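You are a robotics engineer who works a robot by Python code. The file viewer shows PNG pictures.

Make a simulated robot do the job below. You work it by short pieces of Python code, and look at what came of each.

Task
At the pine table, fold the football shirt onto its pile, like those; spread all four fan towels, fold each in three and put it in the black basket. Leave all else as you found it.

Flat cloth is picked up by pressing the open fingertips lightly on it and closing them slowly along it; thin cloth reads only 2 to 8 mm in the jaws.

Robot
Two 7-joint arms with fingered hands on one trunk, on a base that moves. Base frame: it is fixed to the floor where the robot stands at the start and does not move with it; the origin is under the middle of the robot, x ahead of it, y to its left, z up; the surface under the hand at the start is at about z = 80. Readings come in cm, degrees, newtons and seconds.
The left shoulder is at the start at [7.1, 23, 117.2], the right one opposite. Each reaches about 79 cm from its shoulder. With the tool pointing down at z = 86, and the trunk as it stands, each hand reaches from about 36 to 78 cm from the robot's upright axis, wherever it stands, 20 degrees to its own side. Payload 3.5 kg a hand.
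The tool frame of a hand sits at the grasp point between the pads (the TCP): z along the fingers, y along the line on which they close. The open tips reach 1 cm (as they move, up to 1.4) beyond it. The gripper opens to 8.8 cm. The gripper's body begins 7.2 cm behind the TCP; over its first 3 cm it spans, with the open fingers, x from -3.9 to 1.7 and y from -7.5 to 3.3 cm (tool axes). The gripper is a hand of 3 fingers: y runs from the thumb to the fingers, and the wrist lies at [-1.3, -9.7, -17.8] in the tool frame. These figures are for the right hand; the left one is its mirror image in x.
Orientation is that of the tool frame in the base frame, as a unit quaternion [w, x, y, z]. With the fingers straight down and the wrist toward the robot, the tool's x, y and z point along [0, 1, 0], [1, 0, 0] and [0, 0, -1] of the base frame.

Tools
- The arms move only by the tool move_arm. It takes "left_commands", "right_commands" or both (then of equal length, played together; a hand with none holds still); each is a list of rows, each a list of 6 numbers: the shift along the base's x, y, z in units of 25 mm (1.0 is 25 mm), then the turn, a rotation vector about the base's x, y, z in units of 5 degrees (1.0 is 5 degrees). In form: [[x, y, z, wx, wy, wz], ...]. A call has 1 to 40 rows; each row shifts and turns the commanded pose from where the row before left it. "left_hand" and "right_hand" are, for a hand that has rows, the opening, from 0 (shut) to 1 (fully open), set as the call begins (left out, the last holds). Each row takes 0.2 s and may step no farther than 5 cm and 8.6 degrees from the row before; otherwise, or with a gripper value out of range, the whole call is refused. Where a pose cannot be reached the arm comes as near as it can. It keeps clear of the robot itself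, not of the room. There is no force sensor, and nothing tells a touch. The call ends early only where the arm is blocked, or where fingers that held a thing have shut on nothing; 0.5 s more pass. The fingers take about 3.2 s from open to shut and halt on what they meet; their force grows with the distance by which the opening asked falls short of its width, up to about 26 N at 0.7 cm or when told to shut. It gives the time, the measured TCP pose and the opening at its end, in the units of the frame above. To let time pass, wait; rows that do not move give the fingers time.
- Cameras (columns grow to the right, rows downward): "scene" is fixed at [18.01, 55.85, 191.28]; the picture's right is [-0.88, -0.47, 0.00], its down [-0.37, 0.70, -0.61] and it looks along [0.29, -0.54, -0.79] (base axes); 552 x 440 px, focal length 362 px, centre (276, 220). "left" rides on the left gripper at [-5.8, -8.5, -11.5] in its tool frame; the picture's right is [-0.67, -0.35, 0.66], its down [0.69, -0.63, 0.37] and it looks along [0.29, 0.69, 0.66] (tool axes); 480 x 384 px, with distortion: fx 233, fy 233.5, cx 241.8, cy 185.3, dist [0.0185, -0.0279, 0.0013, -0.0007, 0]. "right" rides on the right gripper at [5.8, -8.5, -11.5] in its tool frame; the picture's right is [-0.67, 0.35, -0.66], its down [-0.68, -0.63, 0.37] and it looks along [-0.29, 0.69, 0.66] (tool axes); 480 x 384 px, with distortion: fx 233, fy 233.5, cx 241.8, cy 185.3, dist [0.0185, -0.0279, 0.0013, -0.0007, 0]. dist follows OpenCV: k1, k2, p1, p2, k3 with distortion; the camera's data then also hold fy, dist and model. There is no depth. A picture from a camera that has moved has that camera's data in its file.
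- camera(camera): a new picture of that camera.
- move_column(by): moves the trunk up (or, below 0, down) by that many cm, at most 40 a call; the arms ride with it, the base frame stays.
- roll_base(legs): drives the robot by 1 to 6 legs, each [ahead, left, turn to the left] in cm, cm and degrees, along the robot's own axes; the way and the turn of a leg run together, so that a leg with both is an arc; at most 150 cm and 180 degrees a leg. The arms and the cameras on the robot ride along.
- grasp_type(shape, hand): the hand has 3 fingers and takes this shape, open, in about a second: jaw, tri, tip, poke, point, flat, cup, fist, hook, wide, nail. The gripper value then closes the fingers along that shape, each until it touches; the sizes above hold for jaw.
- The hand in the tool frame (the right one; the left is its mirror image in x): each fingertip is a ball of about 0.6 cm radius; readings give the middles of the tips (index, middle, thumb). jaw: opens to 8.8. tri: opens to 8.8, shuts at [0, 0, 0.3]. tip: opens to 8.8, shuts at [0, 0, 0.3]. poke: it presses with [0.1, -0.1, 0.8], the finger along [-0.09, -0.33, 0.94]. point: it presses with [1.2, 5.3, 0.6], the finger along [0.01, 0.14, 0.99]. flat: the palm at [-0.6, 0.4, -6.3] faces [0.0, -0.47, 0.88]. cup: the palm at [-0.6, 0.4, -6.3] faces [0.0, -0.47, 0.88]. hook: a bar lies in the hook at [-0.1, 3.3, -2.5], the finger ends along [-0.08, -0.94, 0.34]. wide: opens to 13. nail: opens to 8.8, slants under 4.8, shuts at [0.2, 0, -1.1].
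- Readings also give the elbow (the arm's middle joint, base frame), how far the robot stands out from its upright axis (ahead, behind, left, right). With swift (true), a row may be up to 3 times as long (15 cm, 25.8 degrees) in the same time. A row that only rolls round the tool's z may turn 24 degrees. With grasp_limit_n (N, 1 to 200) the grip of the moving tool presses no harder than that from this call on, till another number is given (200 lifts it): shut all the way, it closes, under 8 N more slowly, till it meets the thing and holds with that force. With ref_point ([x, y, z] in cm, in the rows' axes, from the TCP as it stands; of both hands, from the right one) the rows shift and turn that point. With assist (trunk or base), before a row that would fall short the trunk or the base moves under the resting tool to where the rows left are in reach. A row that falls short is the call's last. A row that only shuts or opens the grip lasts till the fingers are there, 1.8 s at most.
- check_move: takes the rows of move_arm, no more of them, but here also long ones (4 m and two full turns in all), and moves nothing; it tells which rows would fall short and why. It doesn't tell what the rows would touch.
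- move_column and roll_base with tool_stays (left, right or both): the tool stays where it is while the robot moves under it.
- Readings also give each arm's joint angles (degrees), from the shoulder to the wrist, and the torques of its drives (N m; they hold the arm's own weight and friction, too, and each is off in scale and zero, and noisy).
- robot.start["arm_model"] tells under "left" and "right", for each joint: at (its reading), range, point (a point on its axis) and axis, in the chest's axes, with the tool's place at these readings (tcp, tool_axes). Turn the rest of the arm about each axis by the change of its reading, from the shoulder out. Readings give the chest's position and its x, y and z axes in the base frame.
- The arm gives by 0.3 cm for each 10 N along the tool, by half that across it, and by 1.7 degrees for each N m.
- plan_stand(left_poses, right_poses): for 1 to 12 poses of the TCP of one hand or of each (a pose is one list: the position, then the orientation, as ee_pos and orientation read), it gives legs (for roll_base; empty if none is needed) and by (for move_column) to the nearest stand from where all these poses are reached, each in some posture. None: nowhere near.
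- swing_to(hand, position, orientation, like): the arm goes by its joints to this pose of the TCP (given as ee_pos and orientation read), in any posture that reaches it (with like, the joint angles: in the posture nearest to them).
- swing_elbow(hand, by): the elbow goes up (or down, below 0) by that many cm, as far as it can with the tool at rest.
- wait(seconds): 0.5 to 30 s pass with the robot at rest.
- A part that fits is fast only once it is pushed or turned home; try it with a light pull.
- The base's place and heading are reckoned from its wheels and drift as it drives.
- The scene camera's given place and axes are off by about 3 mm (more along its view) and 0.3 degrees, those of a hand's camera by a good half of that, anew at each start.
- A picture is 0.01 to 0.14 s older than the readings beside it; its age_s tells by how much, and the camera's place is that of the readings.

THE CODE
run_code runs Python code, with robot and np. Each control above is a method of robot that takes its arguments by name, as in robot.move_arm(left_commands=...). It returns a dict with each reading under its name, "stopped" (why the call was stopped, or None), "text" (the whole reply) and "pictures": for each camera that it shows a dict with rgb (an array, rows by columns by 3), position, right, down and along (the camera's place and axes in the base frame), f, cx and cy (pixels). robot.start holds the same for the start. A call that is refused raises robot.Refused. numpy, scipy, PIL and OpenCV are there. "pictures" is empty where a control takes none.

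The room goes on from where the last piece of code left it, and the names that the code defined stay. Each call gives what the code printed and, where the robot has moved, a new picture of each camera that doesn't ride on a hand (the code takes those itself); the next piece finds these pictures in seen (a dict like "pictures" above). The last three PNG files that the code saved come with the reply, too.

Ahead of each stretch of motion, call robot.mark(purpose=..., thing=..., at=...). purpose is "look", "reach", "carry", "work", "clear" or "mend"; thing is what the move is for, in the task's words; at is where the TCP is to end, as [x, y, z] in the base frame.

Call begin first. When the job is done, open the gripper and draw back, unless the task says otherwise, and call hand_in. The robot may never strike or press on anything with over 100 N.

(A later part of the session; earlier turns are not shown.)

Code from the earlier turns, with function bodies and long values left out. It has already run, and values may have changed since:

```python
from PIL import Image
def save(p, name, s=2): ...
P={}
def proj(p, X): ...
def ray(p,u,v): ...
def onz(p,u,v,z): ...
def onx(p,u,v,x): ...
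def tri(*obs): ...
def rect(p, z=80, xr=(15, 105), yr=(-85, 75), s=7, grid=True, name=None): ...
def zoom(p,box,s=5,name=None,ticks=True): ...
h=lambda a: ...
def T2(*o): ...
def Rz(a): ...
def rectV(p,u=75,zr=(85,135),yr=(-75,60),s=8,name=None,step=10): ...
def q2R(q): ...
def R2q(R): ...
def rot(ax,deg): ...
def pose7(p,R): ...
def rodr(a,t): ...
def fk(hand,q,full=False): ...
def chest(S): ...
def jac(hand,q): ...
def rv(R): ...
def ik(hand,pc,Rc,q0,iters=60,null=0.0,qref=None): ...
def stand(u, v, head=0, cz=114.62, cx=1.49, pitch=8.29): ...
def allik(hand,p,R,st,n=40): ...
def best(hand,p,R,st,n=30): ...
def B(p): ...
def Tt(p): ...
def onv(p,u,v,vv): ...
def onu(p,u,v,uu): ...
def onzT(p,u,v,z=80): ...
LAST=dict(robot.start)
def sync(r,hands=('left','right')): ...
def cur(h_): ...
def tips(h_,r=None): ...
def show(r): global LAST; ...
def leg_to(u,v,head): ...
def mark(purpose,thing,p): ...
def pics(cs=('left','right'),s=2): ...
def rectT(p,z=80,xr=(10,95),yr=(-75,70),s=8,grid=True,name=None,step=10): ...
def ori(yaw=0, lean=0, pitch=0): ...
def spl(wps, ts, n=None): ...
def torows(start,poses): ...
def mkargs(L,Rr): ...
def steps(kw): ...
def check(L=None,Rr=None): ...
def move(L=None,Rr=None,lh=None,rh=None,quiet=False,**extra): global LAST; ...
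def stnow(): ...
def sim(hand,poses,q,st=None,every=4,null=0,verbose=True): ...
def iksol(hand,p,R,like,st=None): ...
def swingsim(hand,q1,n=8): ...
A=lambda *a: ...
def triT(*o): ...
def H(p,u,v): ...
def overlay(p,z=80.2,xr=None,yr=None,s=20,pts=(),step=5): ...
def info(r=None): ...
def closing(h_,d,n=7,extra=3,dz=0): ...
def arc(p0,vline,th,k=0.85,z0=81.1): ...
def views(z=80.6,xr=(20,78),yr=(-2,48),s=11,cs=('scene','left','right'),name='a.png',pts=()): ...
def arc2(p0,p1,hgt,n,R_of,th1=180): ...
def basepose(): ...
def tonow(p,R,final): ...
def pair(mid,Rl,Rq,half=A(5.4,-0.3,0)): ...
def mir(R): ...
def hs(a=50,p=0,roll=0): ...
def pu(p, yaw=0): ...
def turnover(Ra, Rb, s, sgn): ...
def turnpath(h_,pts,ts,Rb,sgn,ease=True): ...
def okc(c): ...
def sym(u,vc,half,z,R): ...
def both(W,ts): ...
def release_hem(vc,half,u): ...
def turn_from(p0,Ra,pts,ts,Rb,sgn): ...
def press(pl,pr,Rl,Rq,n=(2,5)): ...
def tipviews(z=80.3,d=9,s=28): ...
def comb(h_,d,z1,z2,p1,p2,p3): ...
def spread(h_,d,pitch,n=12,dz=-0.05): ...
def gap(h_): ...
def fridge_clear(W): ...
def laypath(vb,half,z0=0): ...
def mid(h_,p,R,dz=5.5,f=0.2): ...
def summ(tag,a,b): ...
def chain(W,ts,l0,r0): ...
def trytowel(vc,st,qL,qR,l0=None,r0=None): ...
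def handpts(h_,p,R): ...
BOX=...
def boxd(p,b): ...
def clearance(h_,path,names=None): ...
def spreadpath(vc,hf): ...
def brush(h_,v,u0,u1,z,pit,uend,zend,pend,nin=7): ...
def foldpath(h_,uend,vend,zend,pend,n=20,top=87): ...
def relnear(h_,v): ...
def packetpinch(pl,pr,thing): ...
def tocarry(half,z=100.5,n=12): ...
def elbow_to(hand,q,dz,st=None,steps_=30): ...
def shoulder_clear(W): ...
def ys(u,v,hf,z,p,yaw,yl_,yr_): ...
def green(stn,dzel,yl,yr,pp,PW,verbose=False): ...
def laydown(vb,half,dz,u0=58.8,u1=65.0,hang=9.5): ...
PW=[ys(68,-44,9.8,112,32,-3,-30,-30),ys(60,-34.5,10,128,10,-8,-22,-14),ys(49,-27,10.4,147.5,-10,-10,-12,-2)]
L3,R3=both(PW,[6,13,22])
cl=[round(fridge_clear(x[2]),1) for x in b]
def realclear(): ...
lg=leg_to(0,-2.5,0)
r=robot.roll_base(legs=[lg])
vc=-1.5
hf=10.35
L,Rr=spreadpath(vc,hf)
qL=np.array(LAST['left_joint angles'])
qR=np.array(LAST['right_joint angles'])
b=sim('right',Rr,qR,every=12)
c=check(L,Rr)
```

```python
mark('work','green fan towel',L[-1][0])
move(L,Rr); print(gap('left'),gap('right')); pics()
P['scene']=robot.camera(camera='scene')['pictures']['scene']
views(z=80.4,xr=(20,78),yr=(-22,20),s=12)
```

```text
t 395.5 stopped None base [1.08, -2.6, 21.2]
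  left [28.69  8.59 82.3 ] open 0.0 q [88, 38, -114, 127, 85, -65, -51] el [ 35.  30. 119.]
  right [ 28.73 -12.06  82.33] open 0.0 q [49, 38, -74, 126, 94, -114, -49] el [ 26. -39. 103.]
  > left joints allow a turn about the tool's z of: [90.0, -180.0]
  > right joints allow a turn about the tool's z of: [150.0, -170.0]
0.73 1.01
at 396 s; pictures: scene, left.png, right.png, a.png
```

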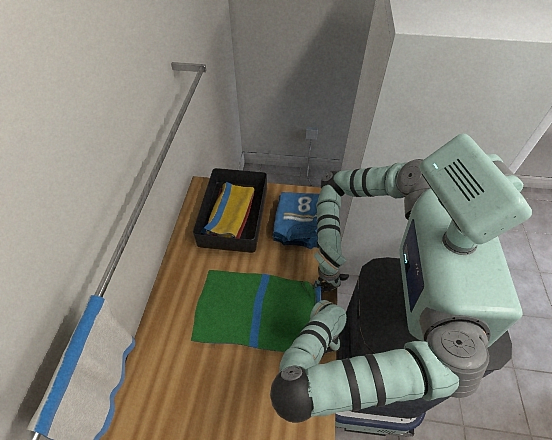

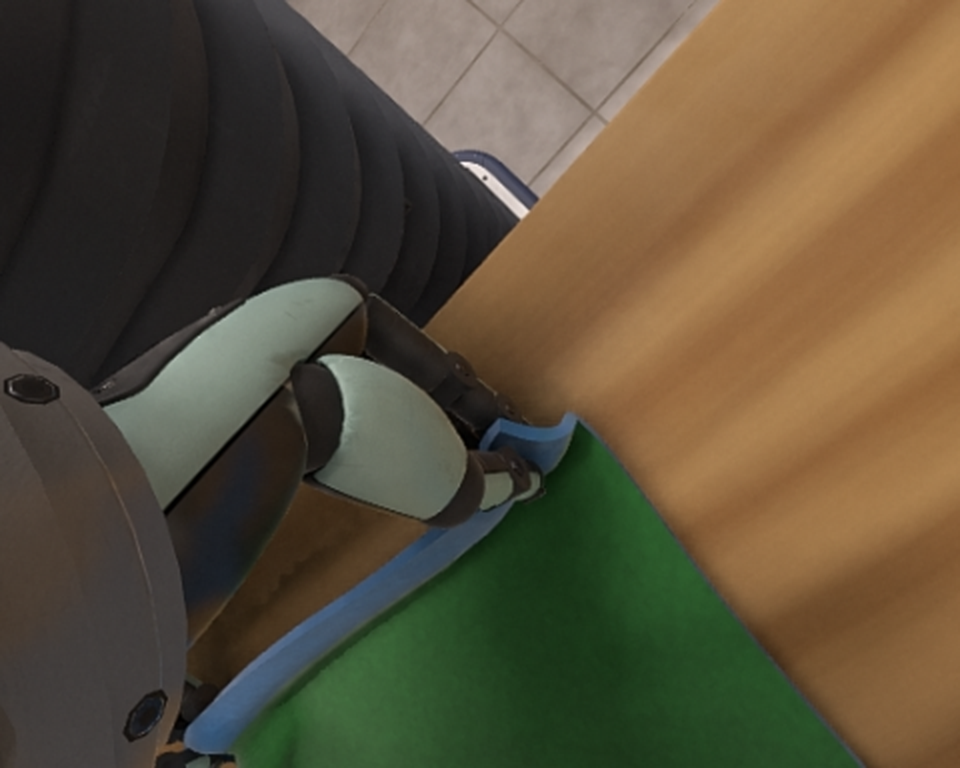

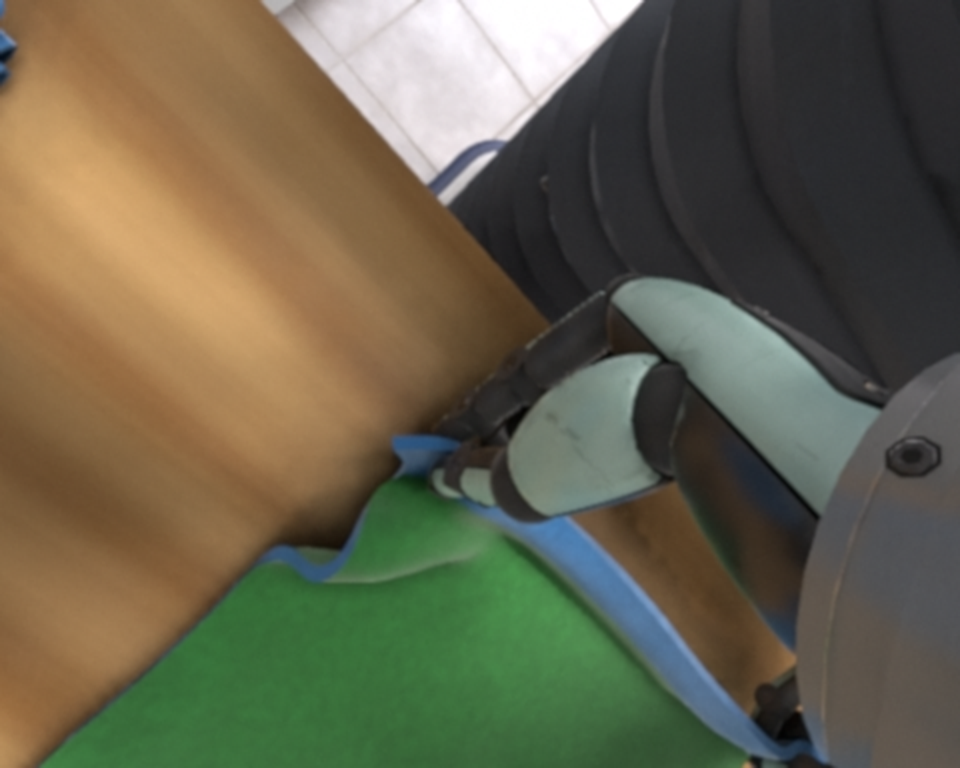

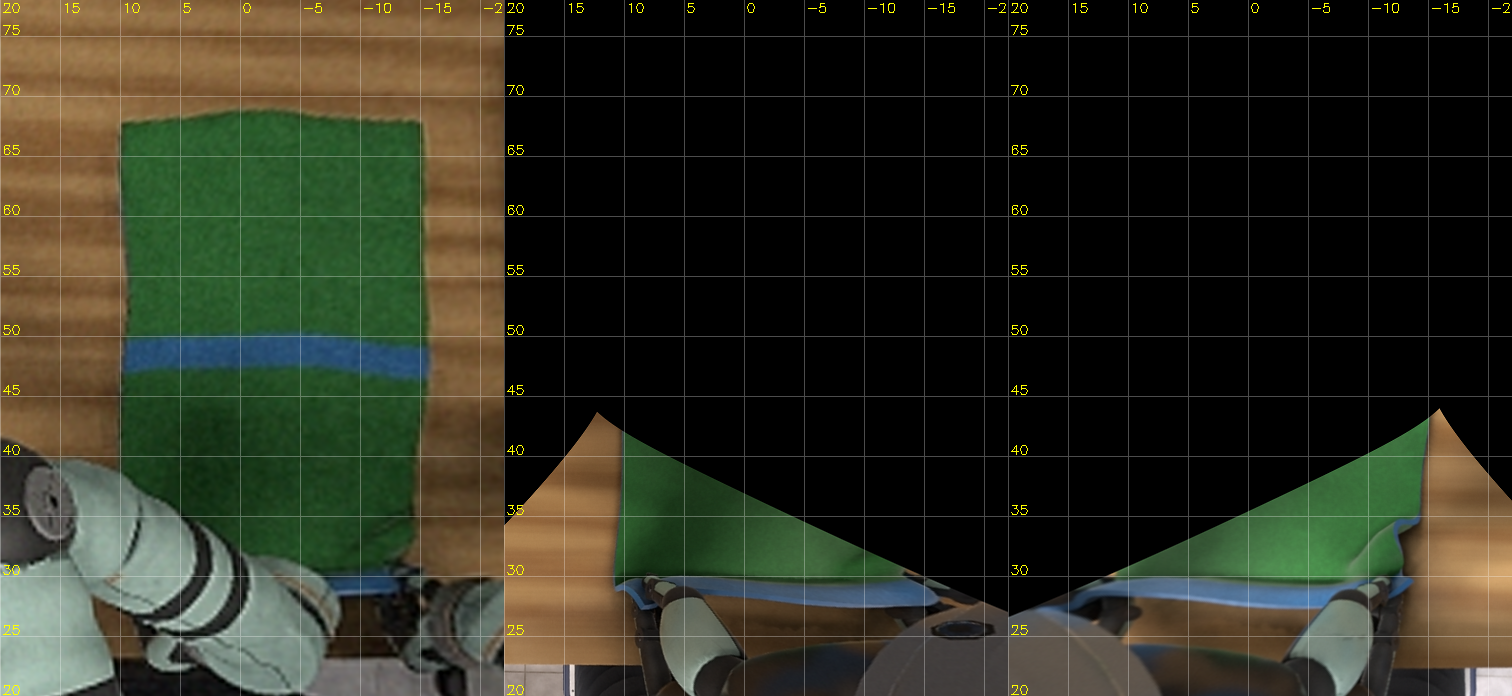

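```python
L0,R0_=release_hem(vc,hf,28.6)
L1=turn_from(*L0[-1],[A(44,9.5,93),A(64,7.9,85)],[12,27],ori(0),-1)
R1=turn_from(*R0_[-1],[A(44,-13,93),A(64,-12.6,85)],[12,27],ori(0),1)
c=check(L0+L1,R0_+R1)
if okc(c):
    mark('clear','green fan towel',L0[-1][0])
    move(L0,R0_,lh=0.25,rh=0.25,quiet=True)
    mark('reach','green fan towel',L1[-1][0])
    move(L1,R1,lh=0.43,rh=0.43); pics(); info()
    P['scene']=robot.camera(camera='scene')['pictures']['scene']
    views(z=80.4,xr=(20,78),yr=(-22,20),s=12,pts=list(tips('left'))+list(tips('right')))
```

```text
{'left_commands': (np.float64(2.6), np.float64(6.9), 35), 'right_commands': (np.float64(2.6), np.float64(6.9), 35)} every row is in reach
t 404.2 stopped None base [1.08, -2.6, 21.2]
  left [64.09  7.69 84.89] open 3.78 q [90, 29, -111, 63, 73, -43, 91] el [ 36.  25. 119.]
  right [ 64.14 -12.79  84.93] open 3.74 q [62, 26, -56, 64, 52, -71, 73] el [ 32. -32. 107.]
  > left joints allow a turn about the tool's z of: [20.0, -50.0]
  > right joints allow a turn about the tool's z of: [50.0, -60.0]
   left cmd [64.   7.9 85. ] tips [[66.52, 7.21, 84.64], [66.59, 8.51, 84.62], [61.48, 7.63, 84.76]] tq [16.42, 3.56, 4.02, -1.19, -0.25, 0.12, -0.05]
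   right cmd [ 64.  -12.6  85. ] tips [[66.7, -12.29, 84.66], [66.62, -13.69, 84.67], [61.67, -12.83, 84.71]] tq [14.9, 3.57, 4.3, 2.9, -0.28, 0.19, -0.01]
at 404 s; pictures: scene, left.png, right.png, a.png
```

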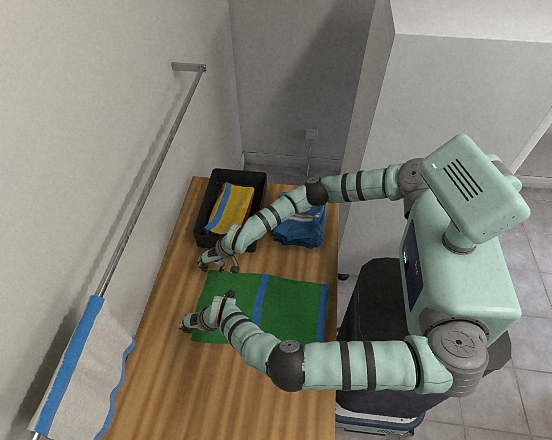

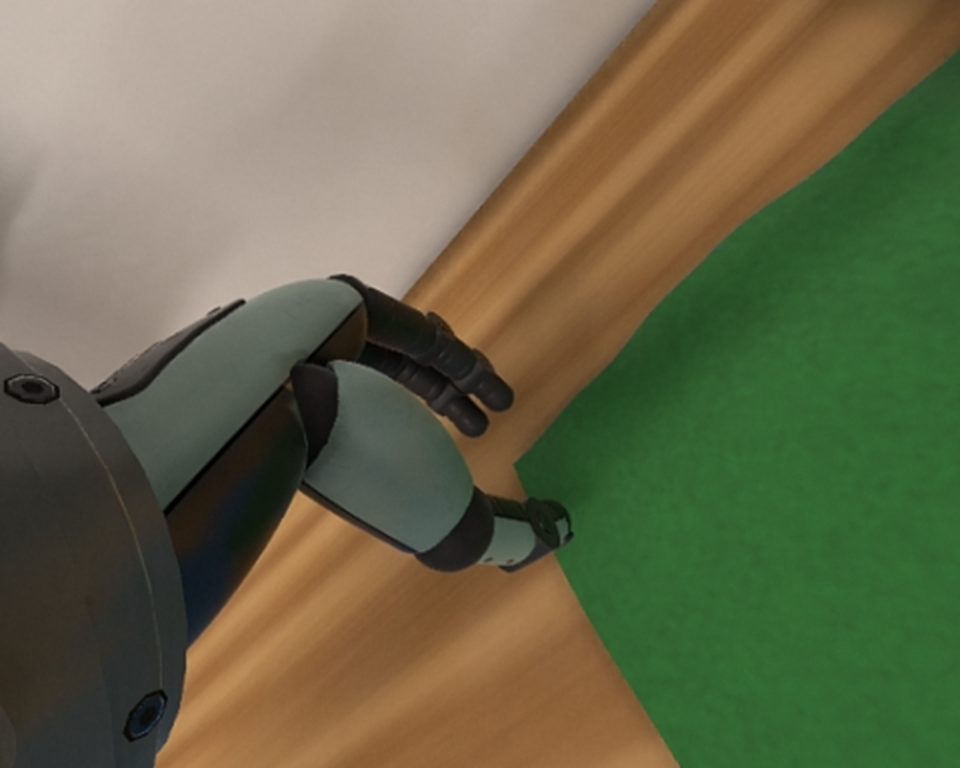

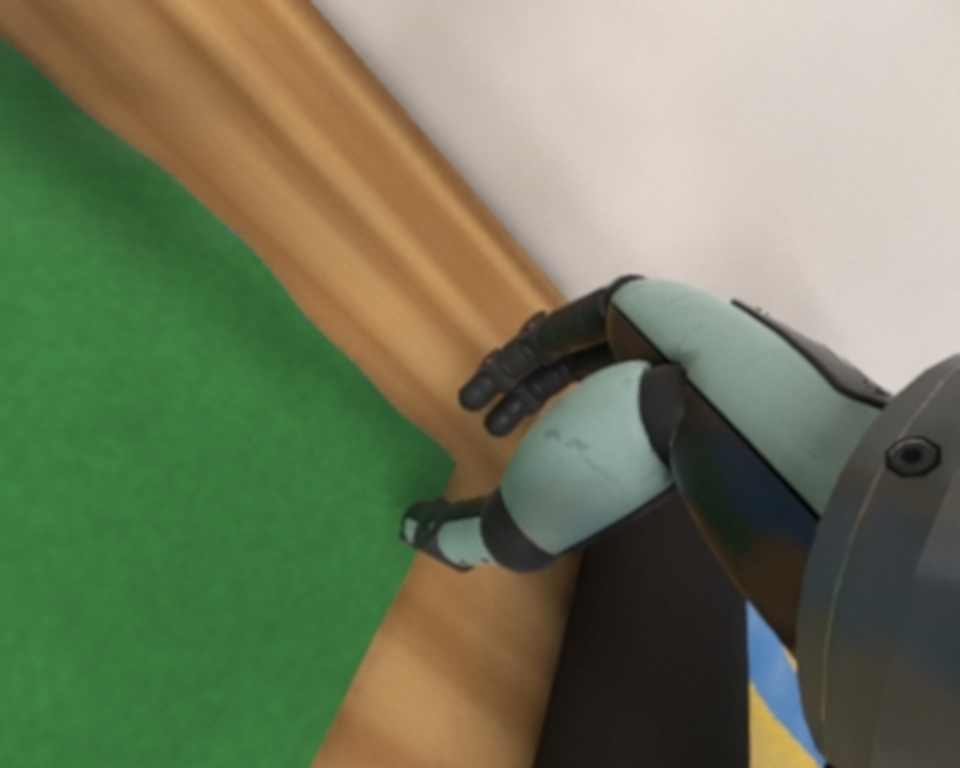

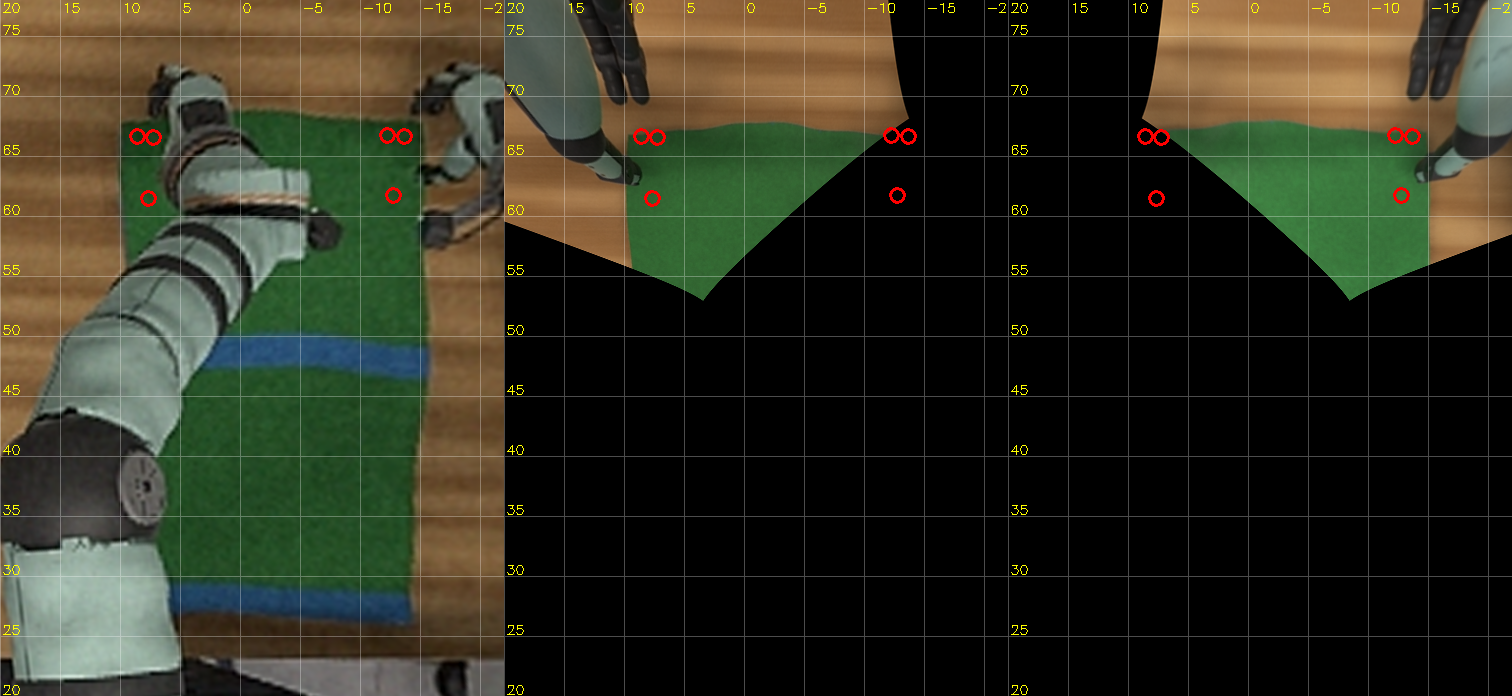

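```python
print(onzT(P['left'],h(513),h(465),80.3).round(2),onzT(P['right'],h(457),h(464),80.3).round(2),onzT(P['left'],h(555),h(420),80.3).round(2),onzT(P['right'],h(412),h(420),80.3).round(2))
sync(LAST)
pl=A(63.95,7.5,80.95); pr=A(63.95,-12.8,80.95)
L,Rr=press(pl,pr,ori(0),ori(0),n=(3,6))
mark('reach','green fan towel',pl)
move(L,Rr,quiet=True); info()
mark('work','green fan towel',A(44.3,7.8,84))
move(closing('left',-1.65,7,3),closing('right',-1.65,7,3),lh=0,rh=0,quiet=True); print(gap('left'),gap('right'))
if min(gap('left'),gap('right'))>1.25:
    L=foldpath('left',44.3,7.9,84.0,-50); Rr=foldpath('right',44.2,-12.4,84.0,-50)
    c=check(L,Rr)
    if okc(c): move(L,Rr); print(gap('left'),gap('right'))
pics(); P['scene']=robot.camera(camera='scene')['pictures']['scene']; Image.fromarray(overlay(P['scene'],z=81,xr=(22,62),yr=(-20,14),s=22,step=2)).save('a.png')
```

```text
[66.82  9.74 80.3 ] [ 67.1  -14.95  80.3 ] [67.06  6.96 80.3 ] [ 67.2  -12.05  80.3 ]
   left cmd [63.95  7.5  80.95] tips [[66.42, 6.96, 81.01], [66.5, 8.26, 80.99], [61.52, 7.48, 81.03]] tq [12.97, 2.85, 2.45, -0.31, 0.19, 0.04, -0.11]
   right cmd [ 63.95 -12.8   80.95] tips [[66.56, -12.32, 80.95], [66.4, -13.71, 80.92], [61.39, -12.84, 80.94]] tq [11.54, 1.93, 2.52, 1.93, 0.08, -0.12, 0.04]
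1.27 1.18
at 408 s; pictures: scene, left.png, right.png, a.png
```

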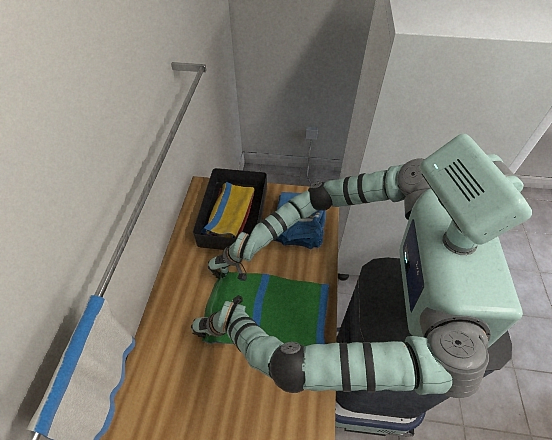

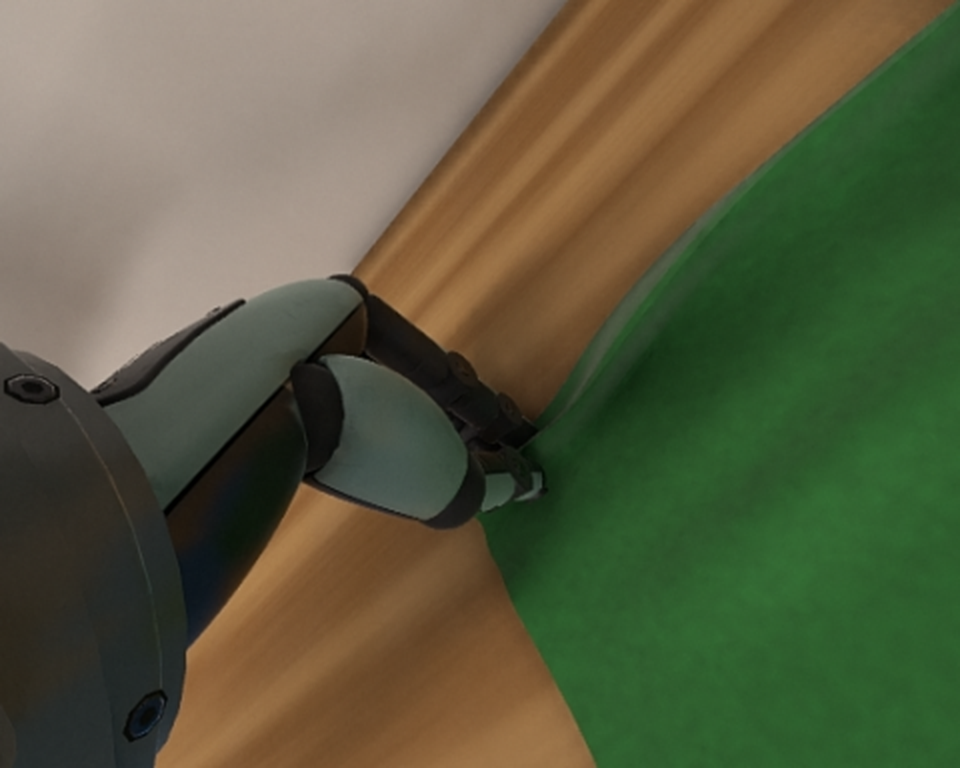

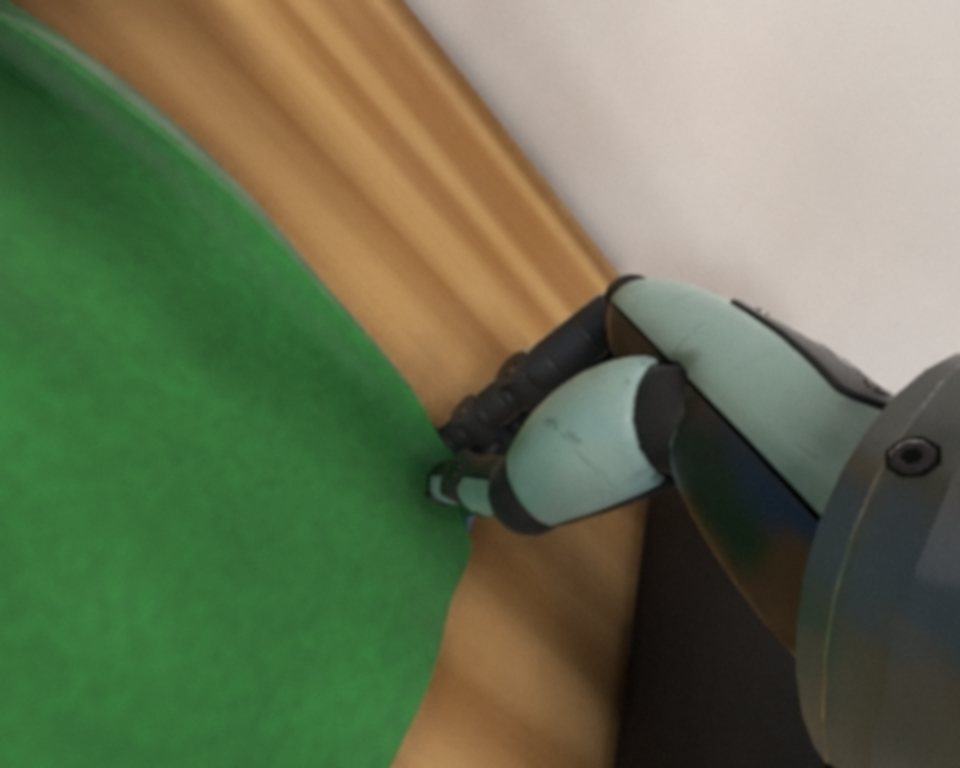

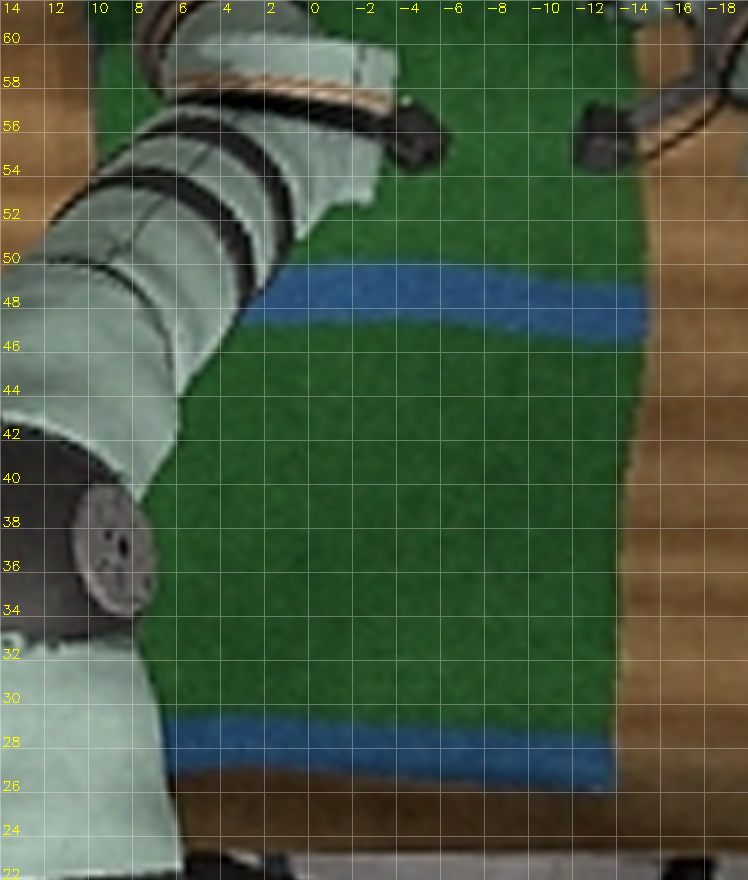

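```python
L=foldpath('left',44.3,7.9,84.0,-50); Rr=foldpath('right',44.2,-12.4,84.0,-50)
qL=np.array(LAST['left_joint angles']); qR=np.array(LAST['right_joint angles'])
a=sim('left',L,qL,every=10); b=sim('right',Rr,qR,every=10)
c=check(L,Rr)
if okc(c): move(L,Rr); print(gap('left'),gap('right'))
pics(); P['scene']=robot.camera(camera='scene')['pictures']['scene']; Image.fromarray(overlay(P['scene'],z=81,xr=(22,62),yr=(-20,14),s=22,step=2)).save('a.png')
```

```text
left 0 p[62.2, 7.5, 81.7] e0.0 m34(j3) q[87, 27, -113, 65, 63, -43, 101] el[35, 24, 117] wr[52, 9, 99]
  left 10 p[53.3, 7.7, 87.0] e0.0 m21(j7) q[79, 40, -108, 105, 24, -93, 151] el[33, 32, 115] wr[36, 9, 97]
  left 19 p[44.3, 7.9, 84.0] e0.0 m6(j7) q[58, 35, -109, 108, 6, -126, 166] el[29, 32, 104] wr[24, 9, 88]
  right 0 p[62.2, -12.8, 81.7] e0.0 m49(j2) q[58, 26, -57, 65, 45, -67, 76] el[31, -32, 105] wr[52, -14, 99]
  right 10 p[53.3, -12.6, 87.0] e0.0 m39(j4) q[39, 35, -59, 105, 3, -82, 104] el[23, -39, 99] wr[36, -14, 97]
  right 19 p[44.2, -12.4, 84.0] e0.0 m37(j4) q[24, 34, -70, 107, -35, -88, 124] el[15, -40, 95] wr[24, -14, 88]
{'left_commands': (np.float64(1.3), np.float64(3.4), 20), 'right_commands': (np.float64(1.3), np.float64(3.4), 20)} every row is in reach
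t 412.9 stopped None base [1.08, -2.6, 21.2]
  left [44.24  7.88 84.06] open 0.0 q [48, 38, -97, 108, -8, -115, 151] el [ 25.  35. 101.]
  right [ 44.12 -12.41  83.97] open 0.0 q [25, 34, -71, 108, -34, -89, 124] el [ 16. -40.  95.]
  > left joints allow a turn about the tool's z of: [150.0, -90.0]
  > right joints allow a turn about the tool's z of: [80.0, -160.0]
1.14 1.22
at 413 s; pictures: scene, left.png, right.png, a.png
```

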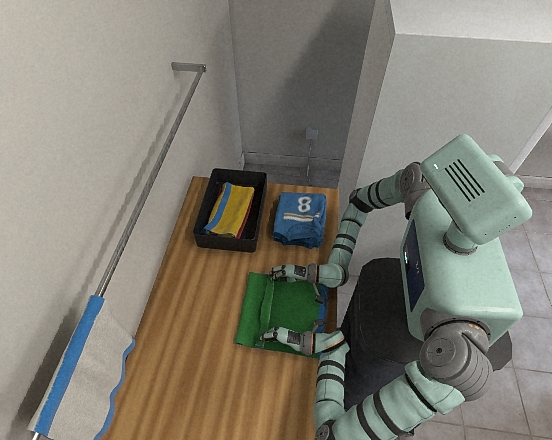

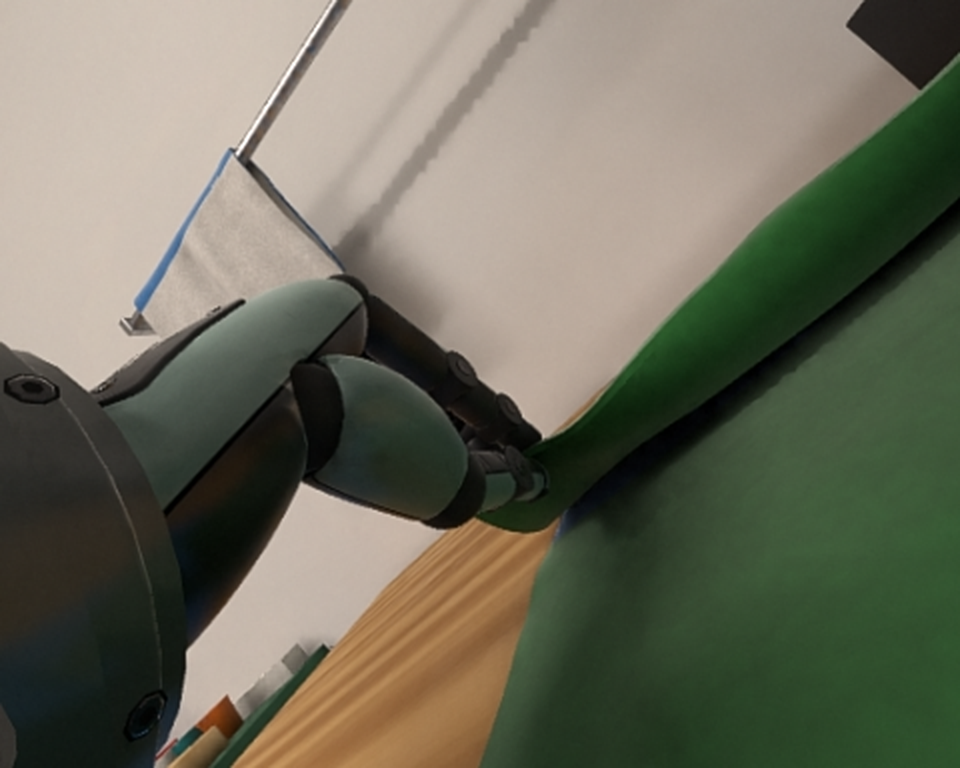

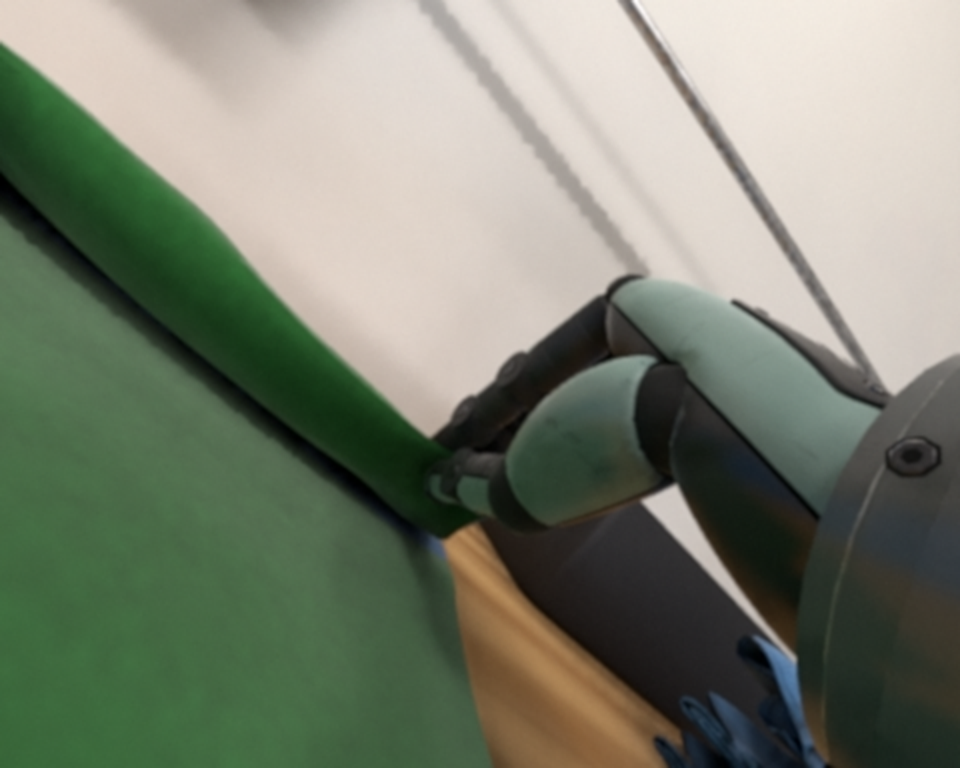

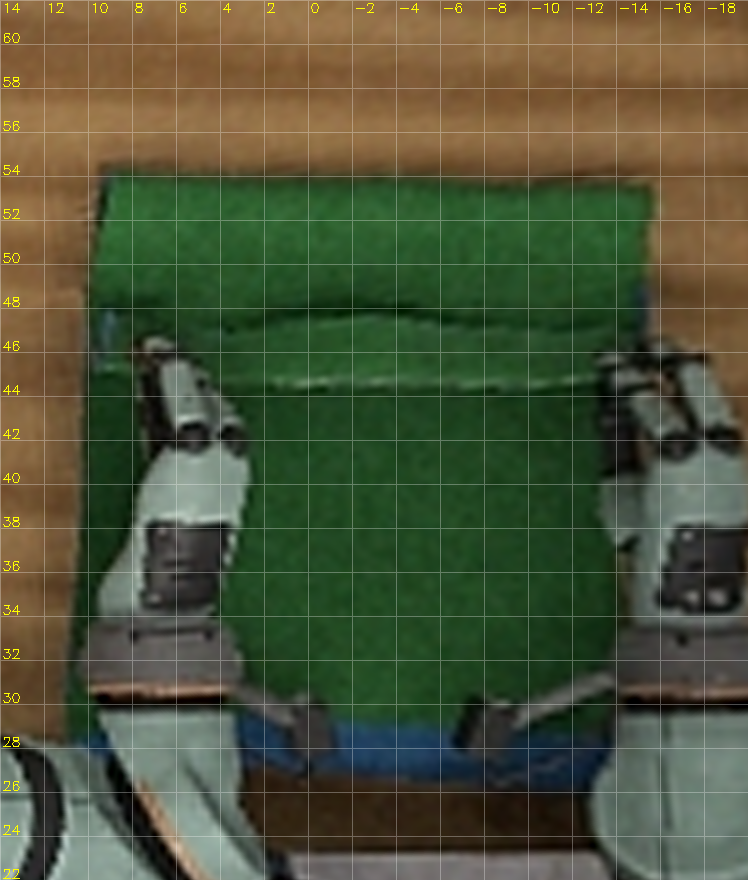

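```python
def relfar(h_,v):
    p,R=cur(h_); return spl([(p,R),(p+A(-0.4,0,0.3),R),(A(p[0]-1.8,(p[1]+v)/2,85.8),ori(0,0,-35)),(A(p[0]-0.5,v,86),ori(0,0,-5))],[0,2,5,10])
mark('clear','green fan towel',A(43.8,6.8,86))
L=relfar('left',6.8); Rr=relfar('right',-11.4)
move(L,Rr,lh=0.44,rh=0.44); pics()
P['scene']=robot.camera(camera='scene')['pictures']['scene']; views(z=81,xr=(22,60),yr=(-20,14),s=16)
```

```text
t 415.5 stopped None base [1.07, -2.6, 21.2]
  left [43.68  6.81 86.  ] open 3.85 q [60, 44, -80, 120, 48, -100, 125] el [ 29.  36. 109.]
  right [ 43.64 -11.46  86.03] open 3.92 q [29, 27, -45, 119, 36, -110, 93] el [ 19. -37.  95.]
  > left joints allow a turn about the tool's z of: [240.0, -40.0]
  > right joints allow a turn about the tool's z of: [50.0, -310.0]
at 416 s; pictures: scene, left.png, right.png, a.png
```

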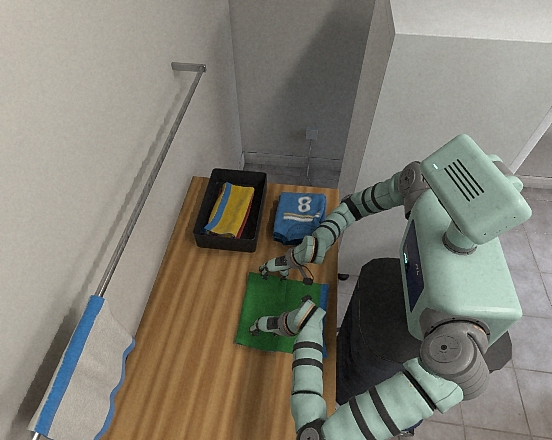

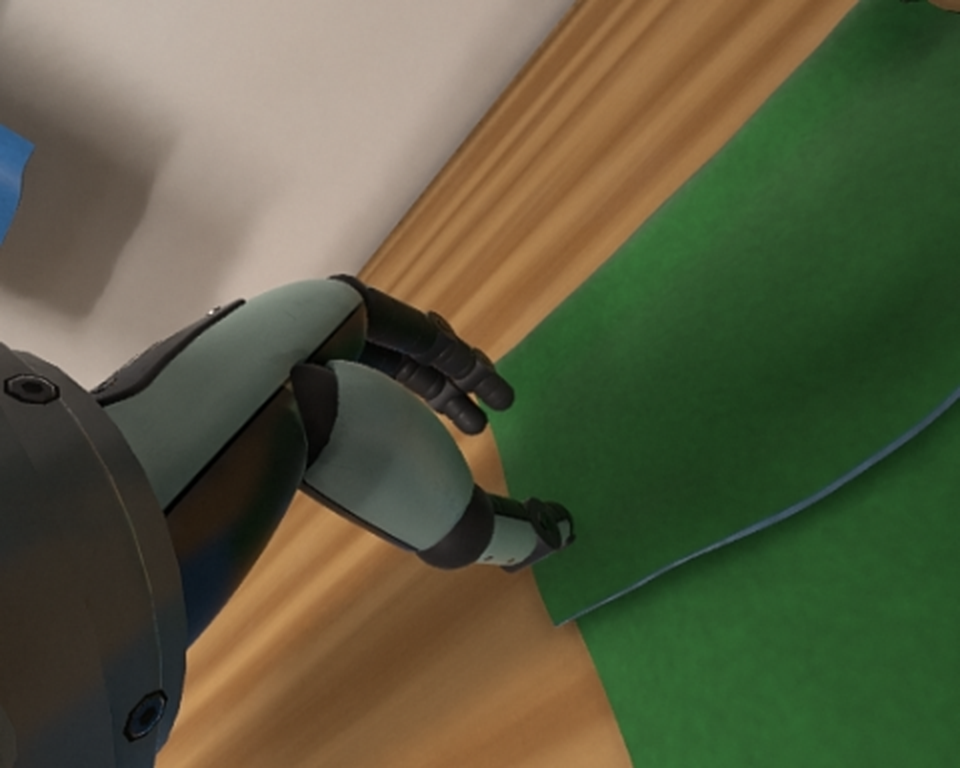

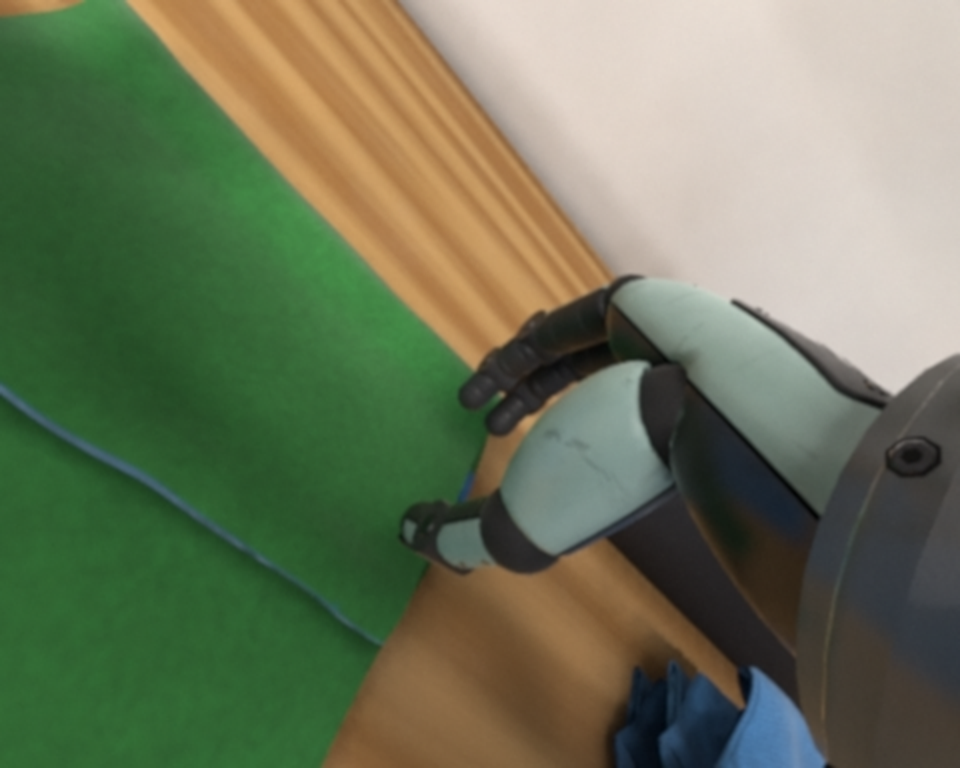

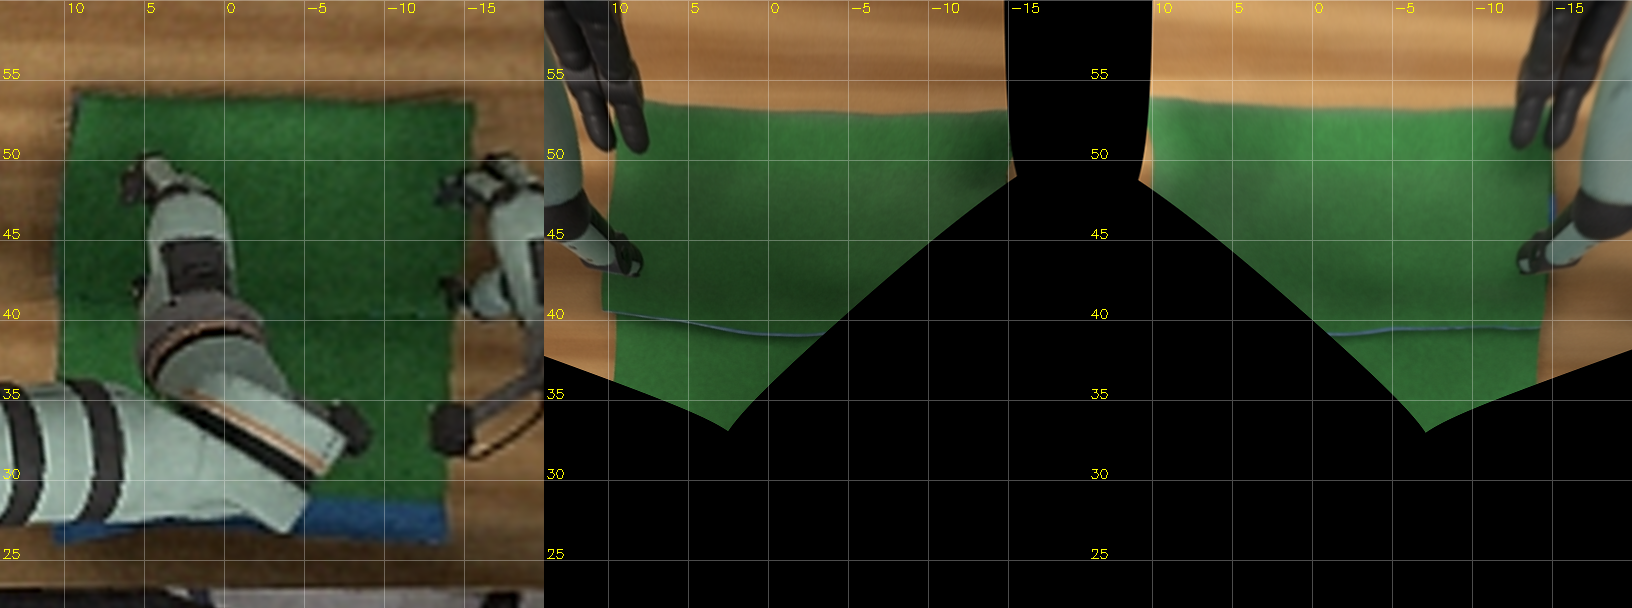

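```python
L=spl([cur('left'),(A(35,7.7,86),ori(0)),(A(28.8,8.4,83.5),ori(0))],[0,5,11]); Rr=spl([cur('right'),(A(35,-11.6,86),ori(0)),(A(28.7,-11.8,83.5),ori(0))],[0,5,11])
c=check(L,Rr)
if okc(c):
    mark('reach','green fan towel',A(28.4,8.4,81))
    move(L,Rr); pics(); info(); tipviews(z=80.3,d=7,s=36)
```

```text
{'left_commands': (np.float64(2.1), np.float64(1.0), 11), 'right_commands': (np.float64(2.0), np.float64(1.0), 11)} every row is in reach
t 418.2 stopped None base [1.08, -2.6, 21.2]
  left [28.72  8.36 83.47] open 3.85 q [46, 44, -88, 139, 47, -123, 144] el [ 24.  38. 103.]
  right [ 28.68 -11.8   83.46] open 3.92 q [11, 28, -56, 137, 29, -123, 103] el [  9. -38.  92.]
  > left joints allow a turn about the tool's z of: [220.0, -20.0]
  > right joints allow a turn about the tool's z of: [40.0, -360.0]
   left cmd [28.8  8.4 83.5] tips [[31.25, 7.81, 83.2], [31.3, 9.28, 83.21], [26.16, 8.42, 83.15]] tq [8.11, 2.52, 3.58, 3.72, -0.23, -0.11, -0.03]
   right cmd [ 28.7 -11.8  83.5] tips [[31.18, -11.29, 83.18], [31.21, -12.71, 83.15], [26.07, -11.79, 83.23]] tq [3.56, 0.75, 1.51, 4.75, -0.31, 0.0, 0.03]
at 418 s; pictures: scene, left.png, right.png, a.png
```

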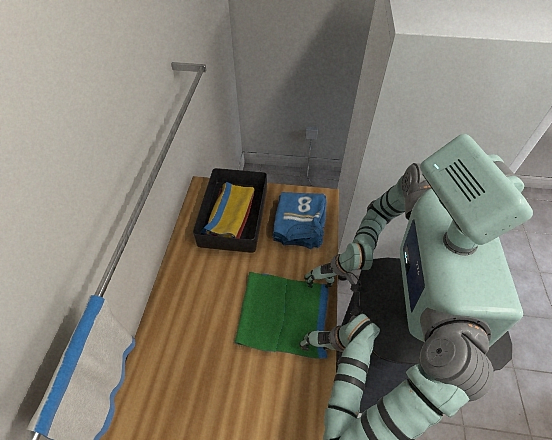

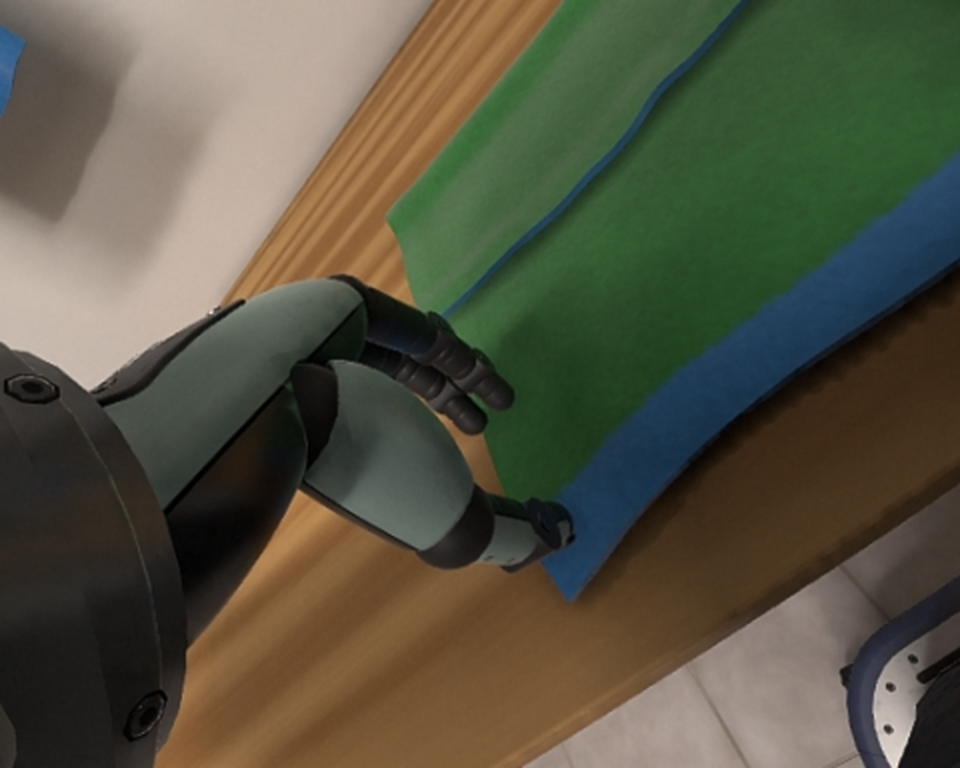

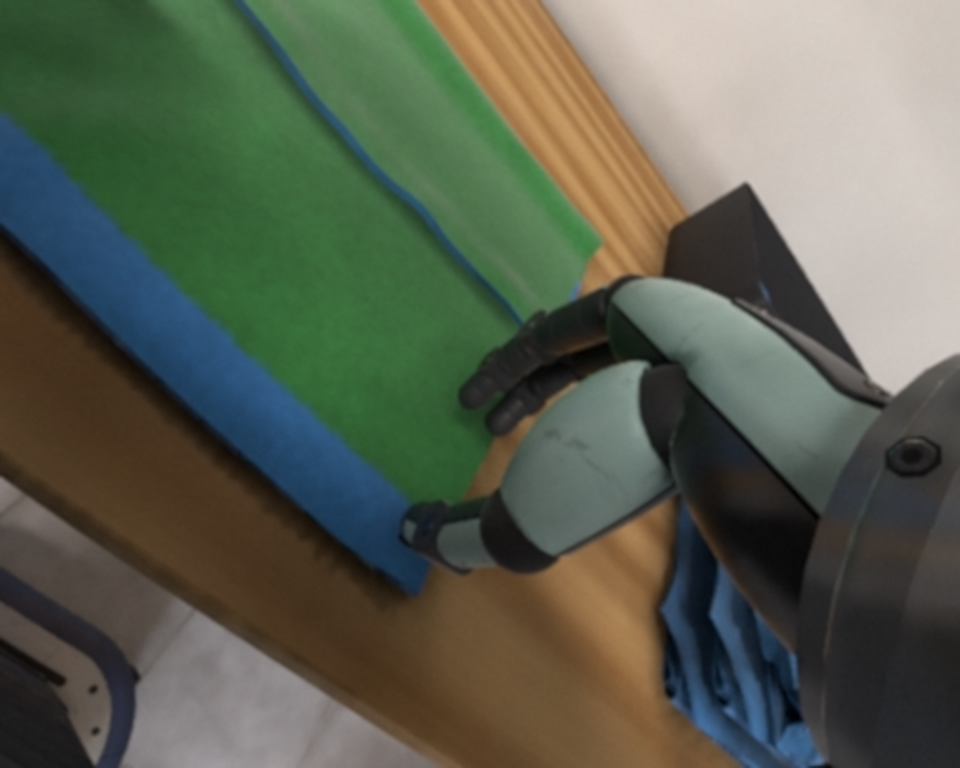

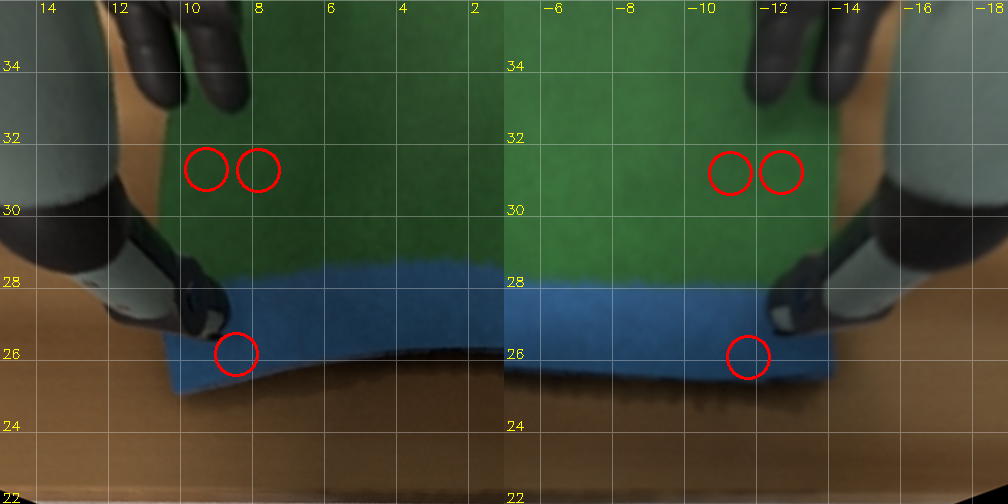

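```python
pl=A(28.65,8.3,80.95); pr=A(28.55,-12.0,80.95)
L,Rr=press(pl,pr,ori(0),ori(0),n=(2,5))
move(L,Rr,quiet=True); info()
mark('work','green fan towel',A(47.4,7.7,84))
move(closing('left',1.65,7,3),closing('right',1.65,7,3),lh=0,rh=0,quiet=True); print(gap('left'),gap('right'))
if min(gap('left'),gap('right'))>1.1:
    L=foldpath('left',47.5,7.6,84.0,50); Rr=foldpath('right',47.5,-12.7,84.0,50)
    qL=np.array(LAST['left_joint angles']); qR=np.array(LAST['right_joint angles'])
    a=sim('left',L,qL,every=10); b=sim('right',Rr,qR,every=3)
    pics()
```

```text
left cmd [28.65  8.3  80.95] tips [[31.18, 7.72, 80.95], [31.22, 9.19, 80.95], [26.08, 8.32, 80.89]] tq [6.0, 3.37, 1.76, 2.59, 0.54, 0.34, -0.03]
   right cmd [ 28.55 -12.    80.95] tips [[31.02, -11.5, 80.91], [31.05, -12.92, 80.88], [25.91, -12.02, 80.95]] tq [2.1, 1.53, 0.59, 2.79, 0.5, 0.05, -0.03]
1.22 1.6
  left 0 p[30.4, 8.3, 81.7] e0.0 m11(j4) q[49, 45, -88, 133, 46, -113, 139] el[25, 38, 104] wr[21, 10, 100]
  left 10 p[38.9, 8.0, 87.0] e0.0 m35(j4) q[66, 46, -73, 109, 95, -98, 106] el[30, 36, 112] wr[40, 9, 107]
  left 19 p[47.5, 7.6, 84.0] e0.0 m48(j5) q[70, 27, -71, 58, 116, -105, 76] el[33, 26, 110] wr[55, 9, 103]
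  right 0 p[30.3, -12.0, 81.7] e0.0 m12(j4) q[14, 30, -55, 132, 31, -117, 102] el[11, -39, 93] wr[21, -13, 100]
  right 3 p[31.2, -12.0, 84.0] e0.0 m12(j4) q[15, 24, -46, 132, 47, -129, 101] el[11, -37, 92] wr[24, -13, 103]
  right 6 p[34.2, -12.2, 86.0] e0.0 m17(j6) q[19, 15, -33, 125, 67, -147, 103] el[14, -32, 91] wr[30, -13, 106]
  right 9 p[37.7, -12.3, 86.9] e0.0 m0(j6) q[27, 10, -24, 112, 90, -164, 113] el[18, -29, 93] wr[37, -14, 107]
  right 12 p[41.0, -12.4, 86.6] e0.0 m0(j6) q[36, 11, -22, 98, 99, -164, 112] el[22, -29, 95] wr[44, -14, 107]
  right 15 p[44.0, -12.6, 85.5] e0.0 m2(j6) q[42, 7, -16, 80, 95, -162, 103] el[25, -26, 97] wr[49, -14, 105]
  right 18 p[46.7, -12.7, 84.4] e0.0 m13(j6) q[49, 4, -12, 64, 84, -151, 88] el[27, -24, 99] wr[54, -14, 103]
  right 19 p[47.5, -12.7, 84.0] e0.0 m18(j6) q[51, 5, -12, 58, 81, -146, 83] el[28, -24, 101] wr[55, -14, 103]
at 422 s; pictures: scene, left.png, right.png
```

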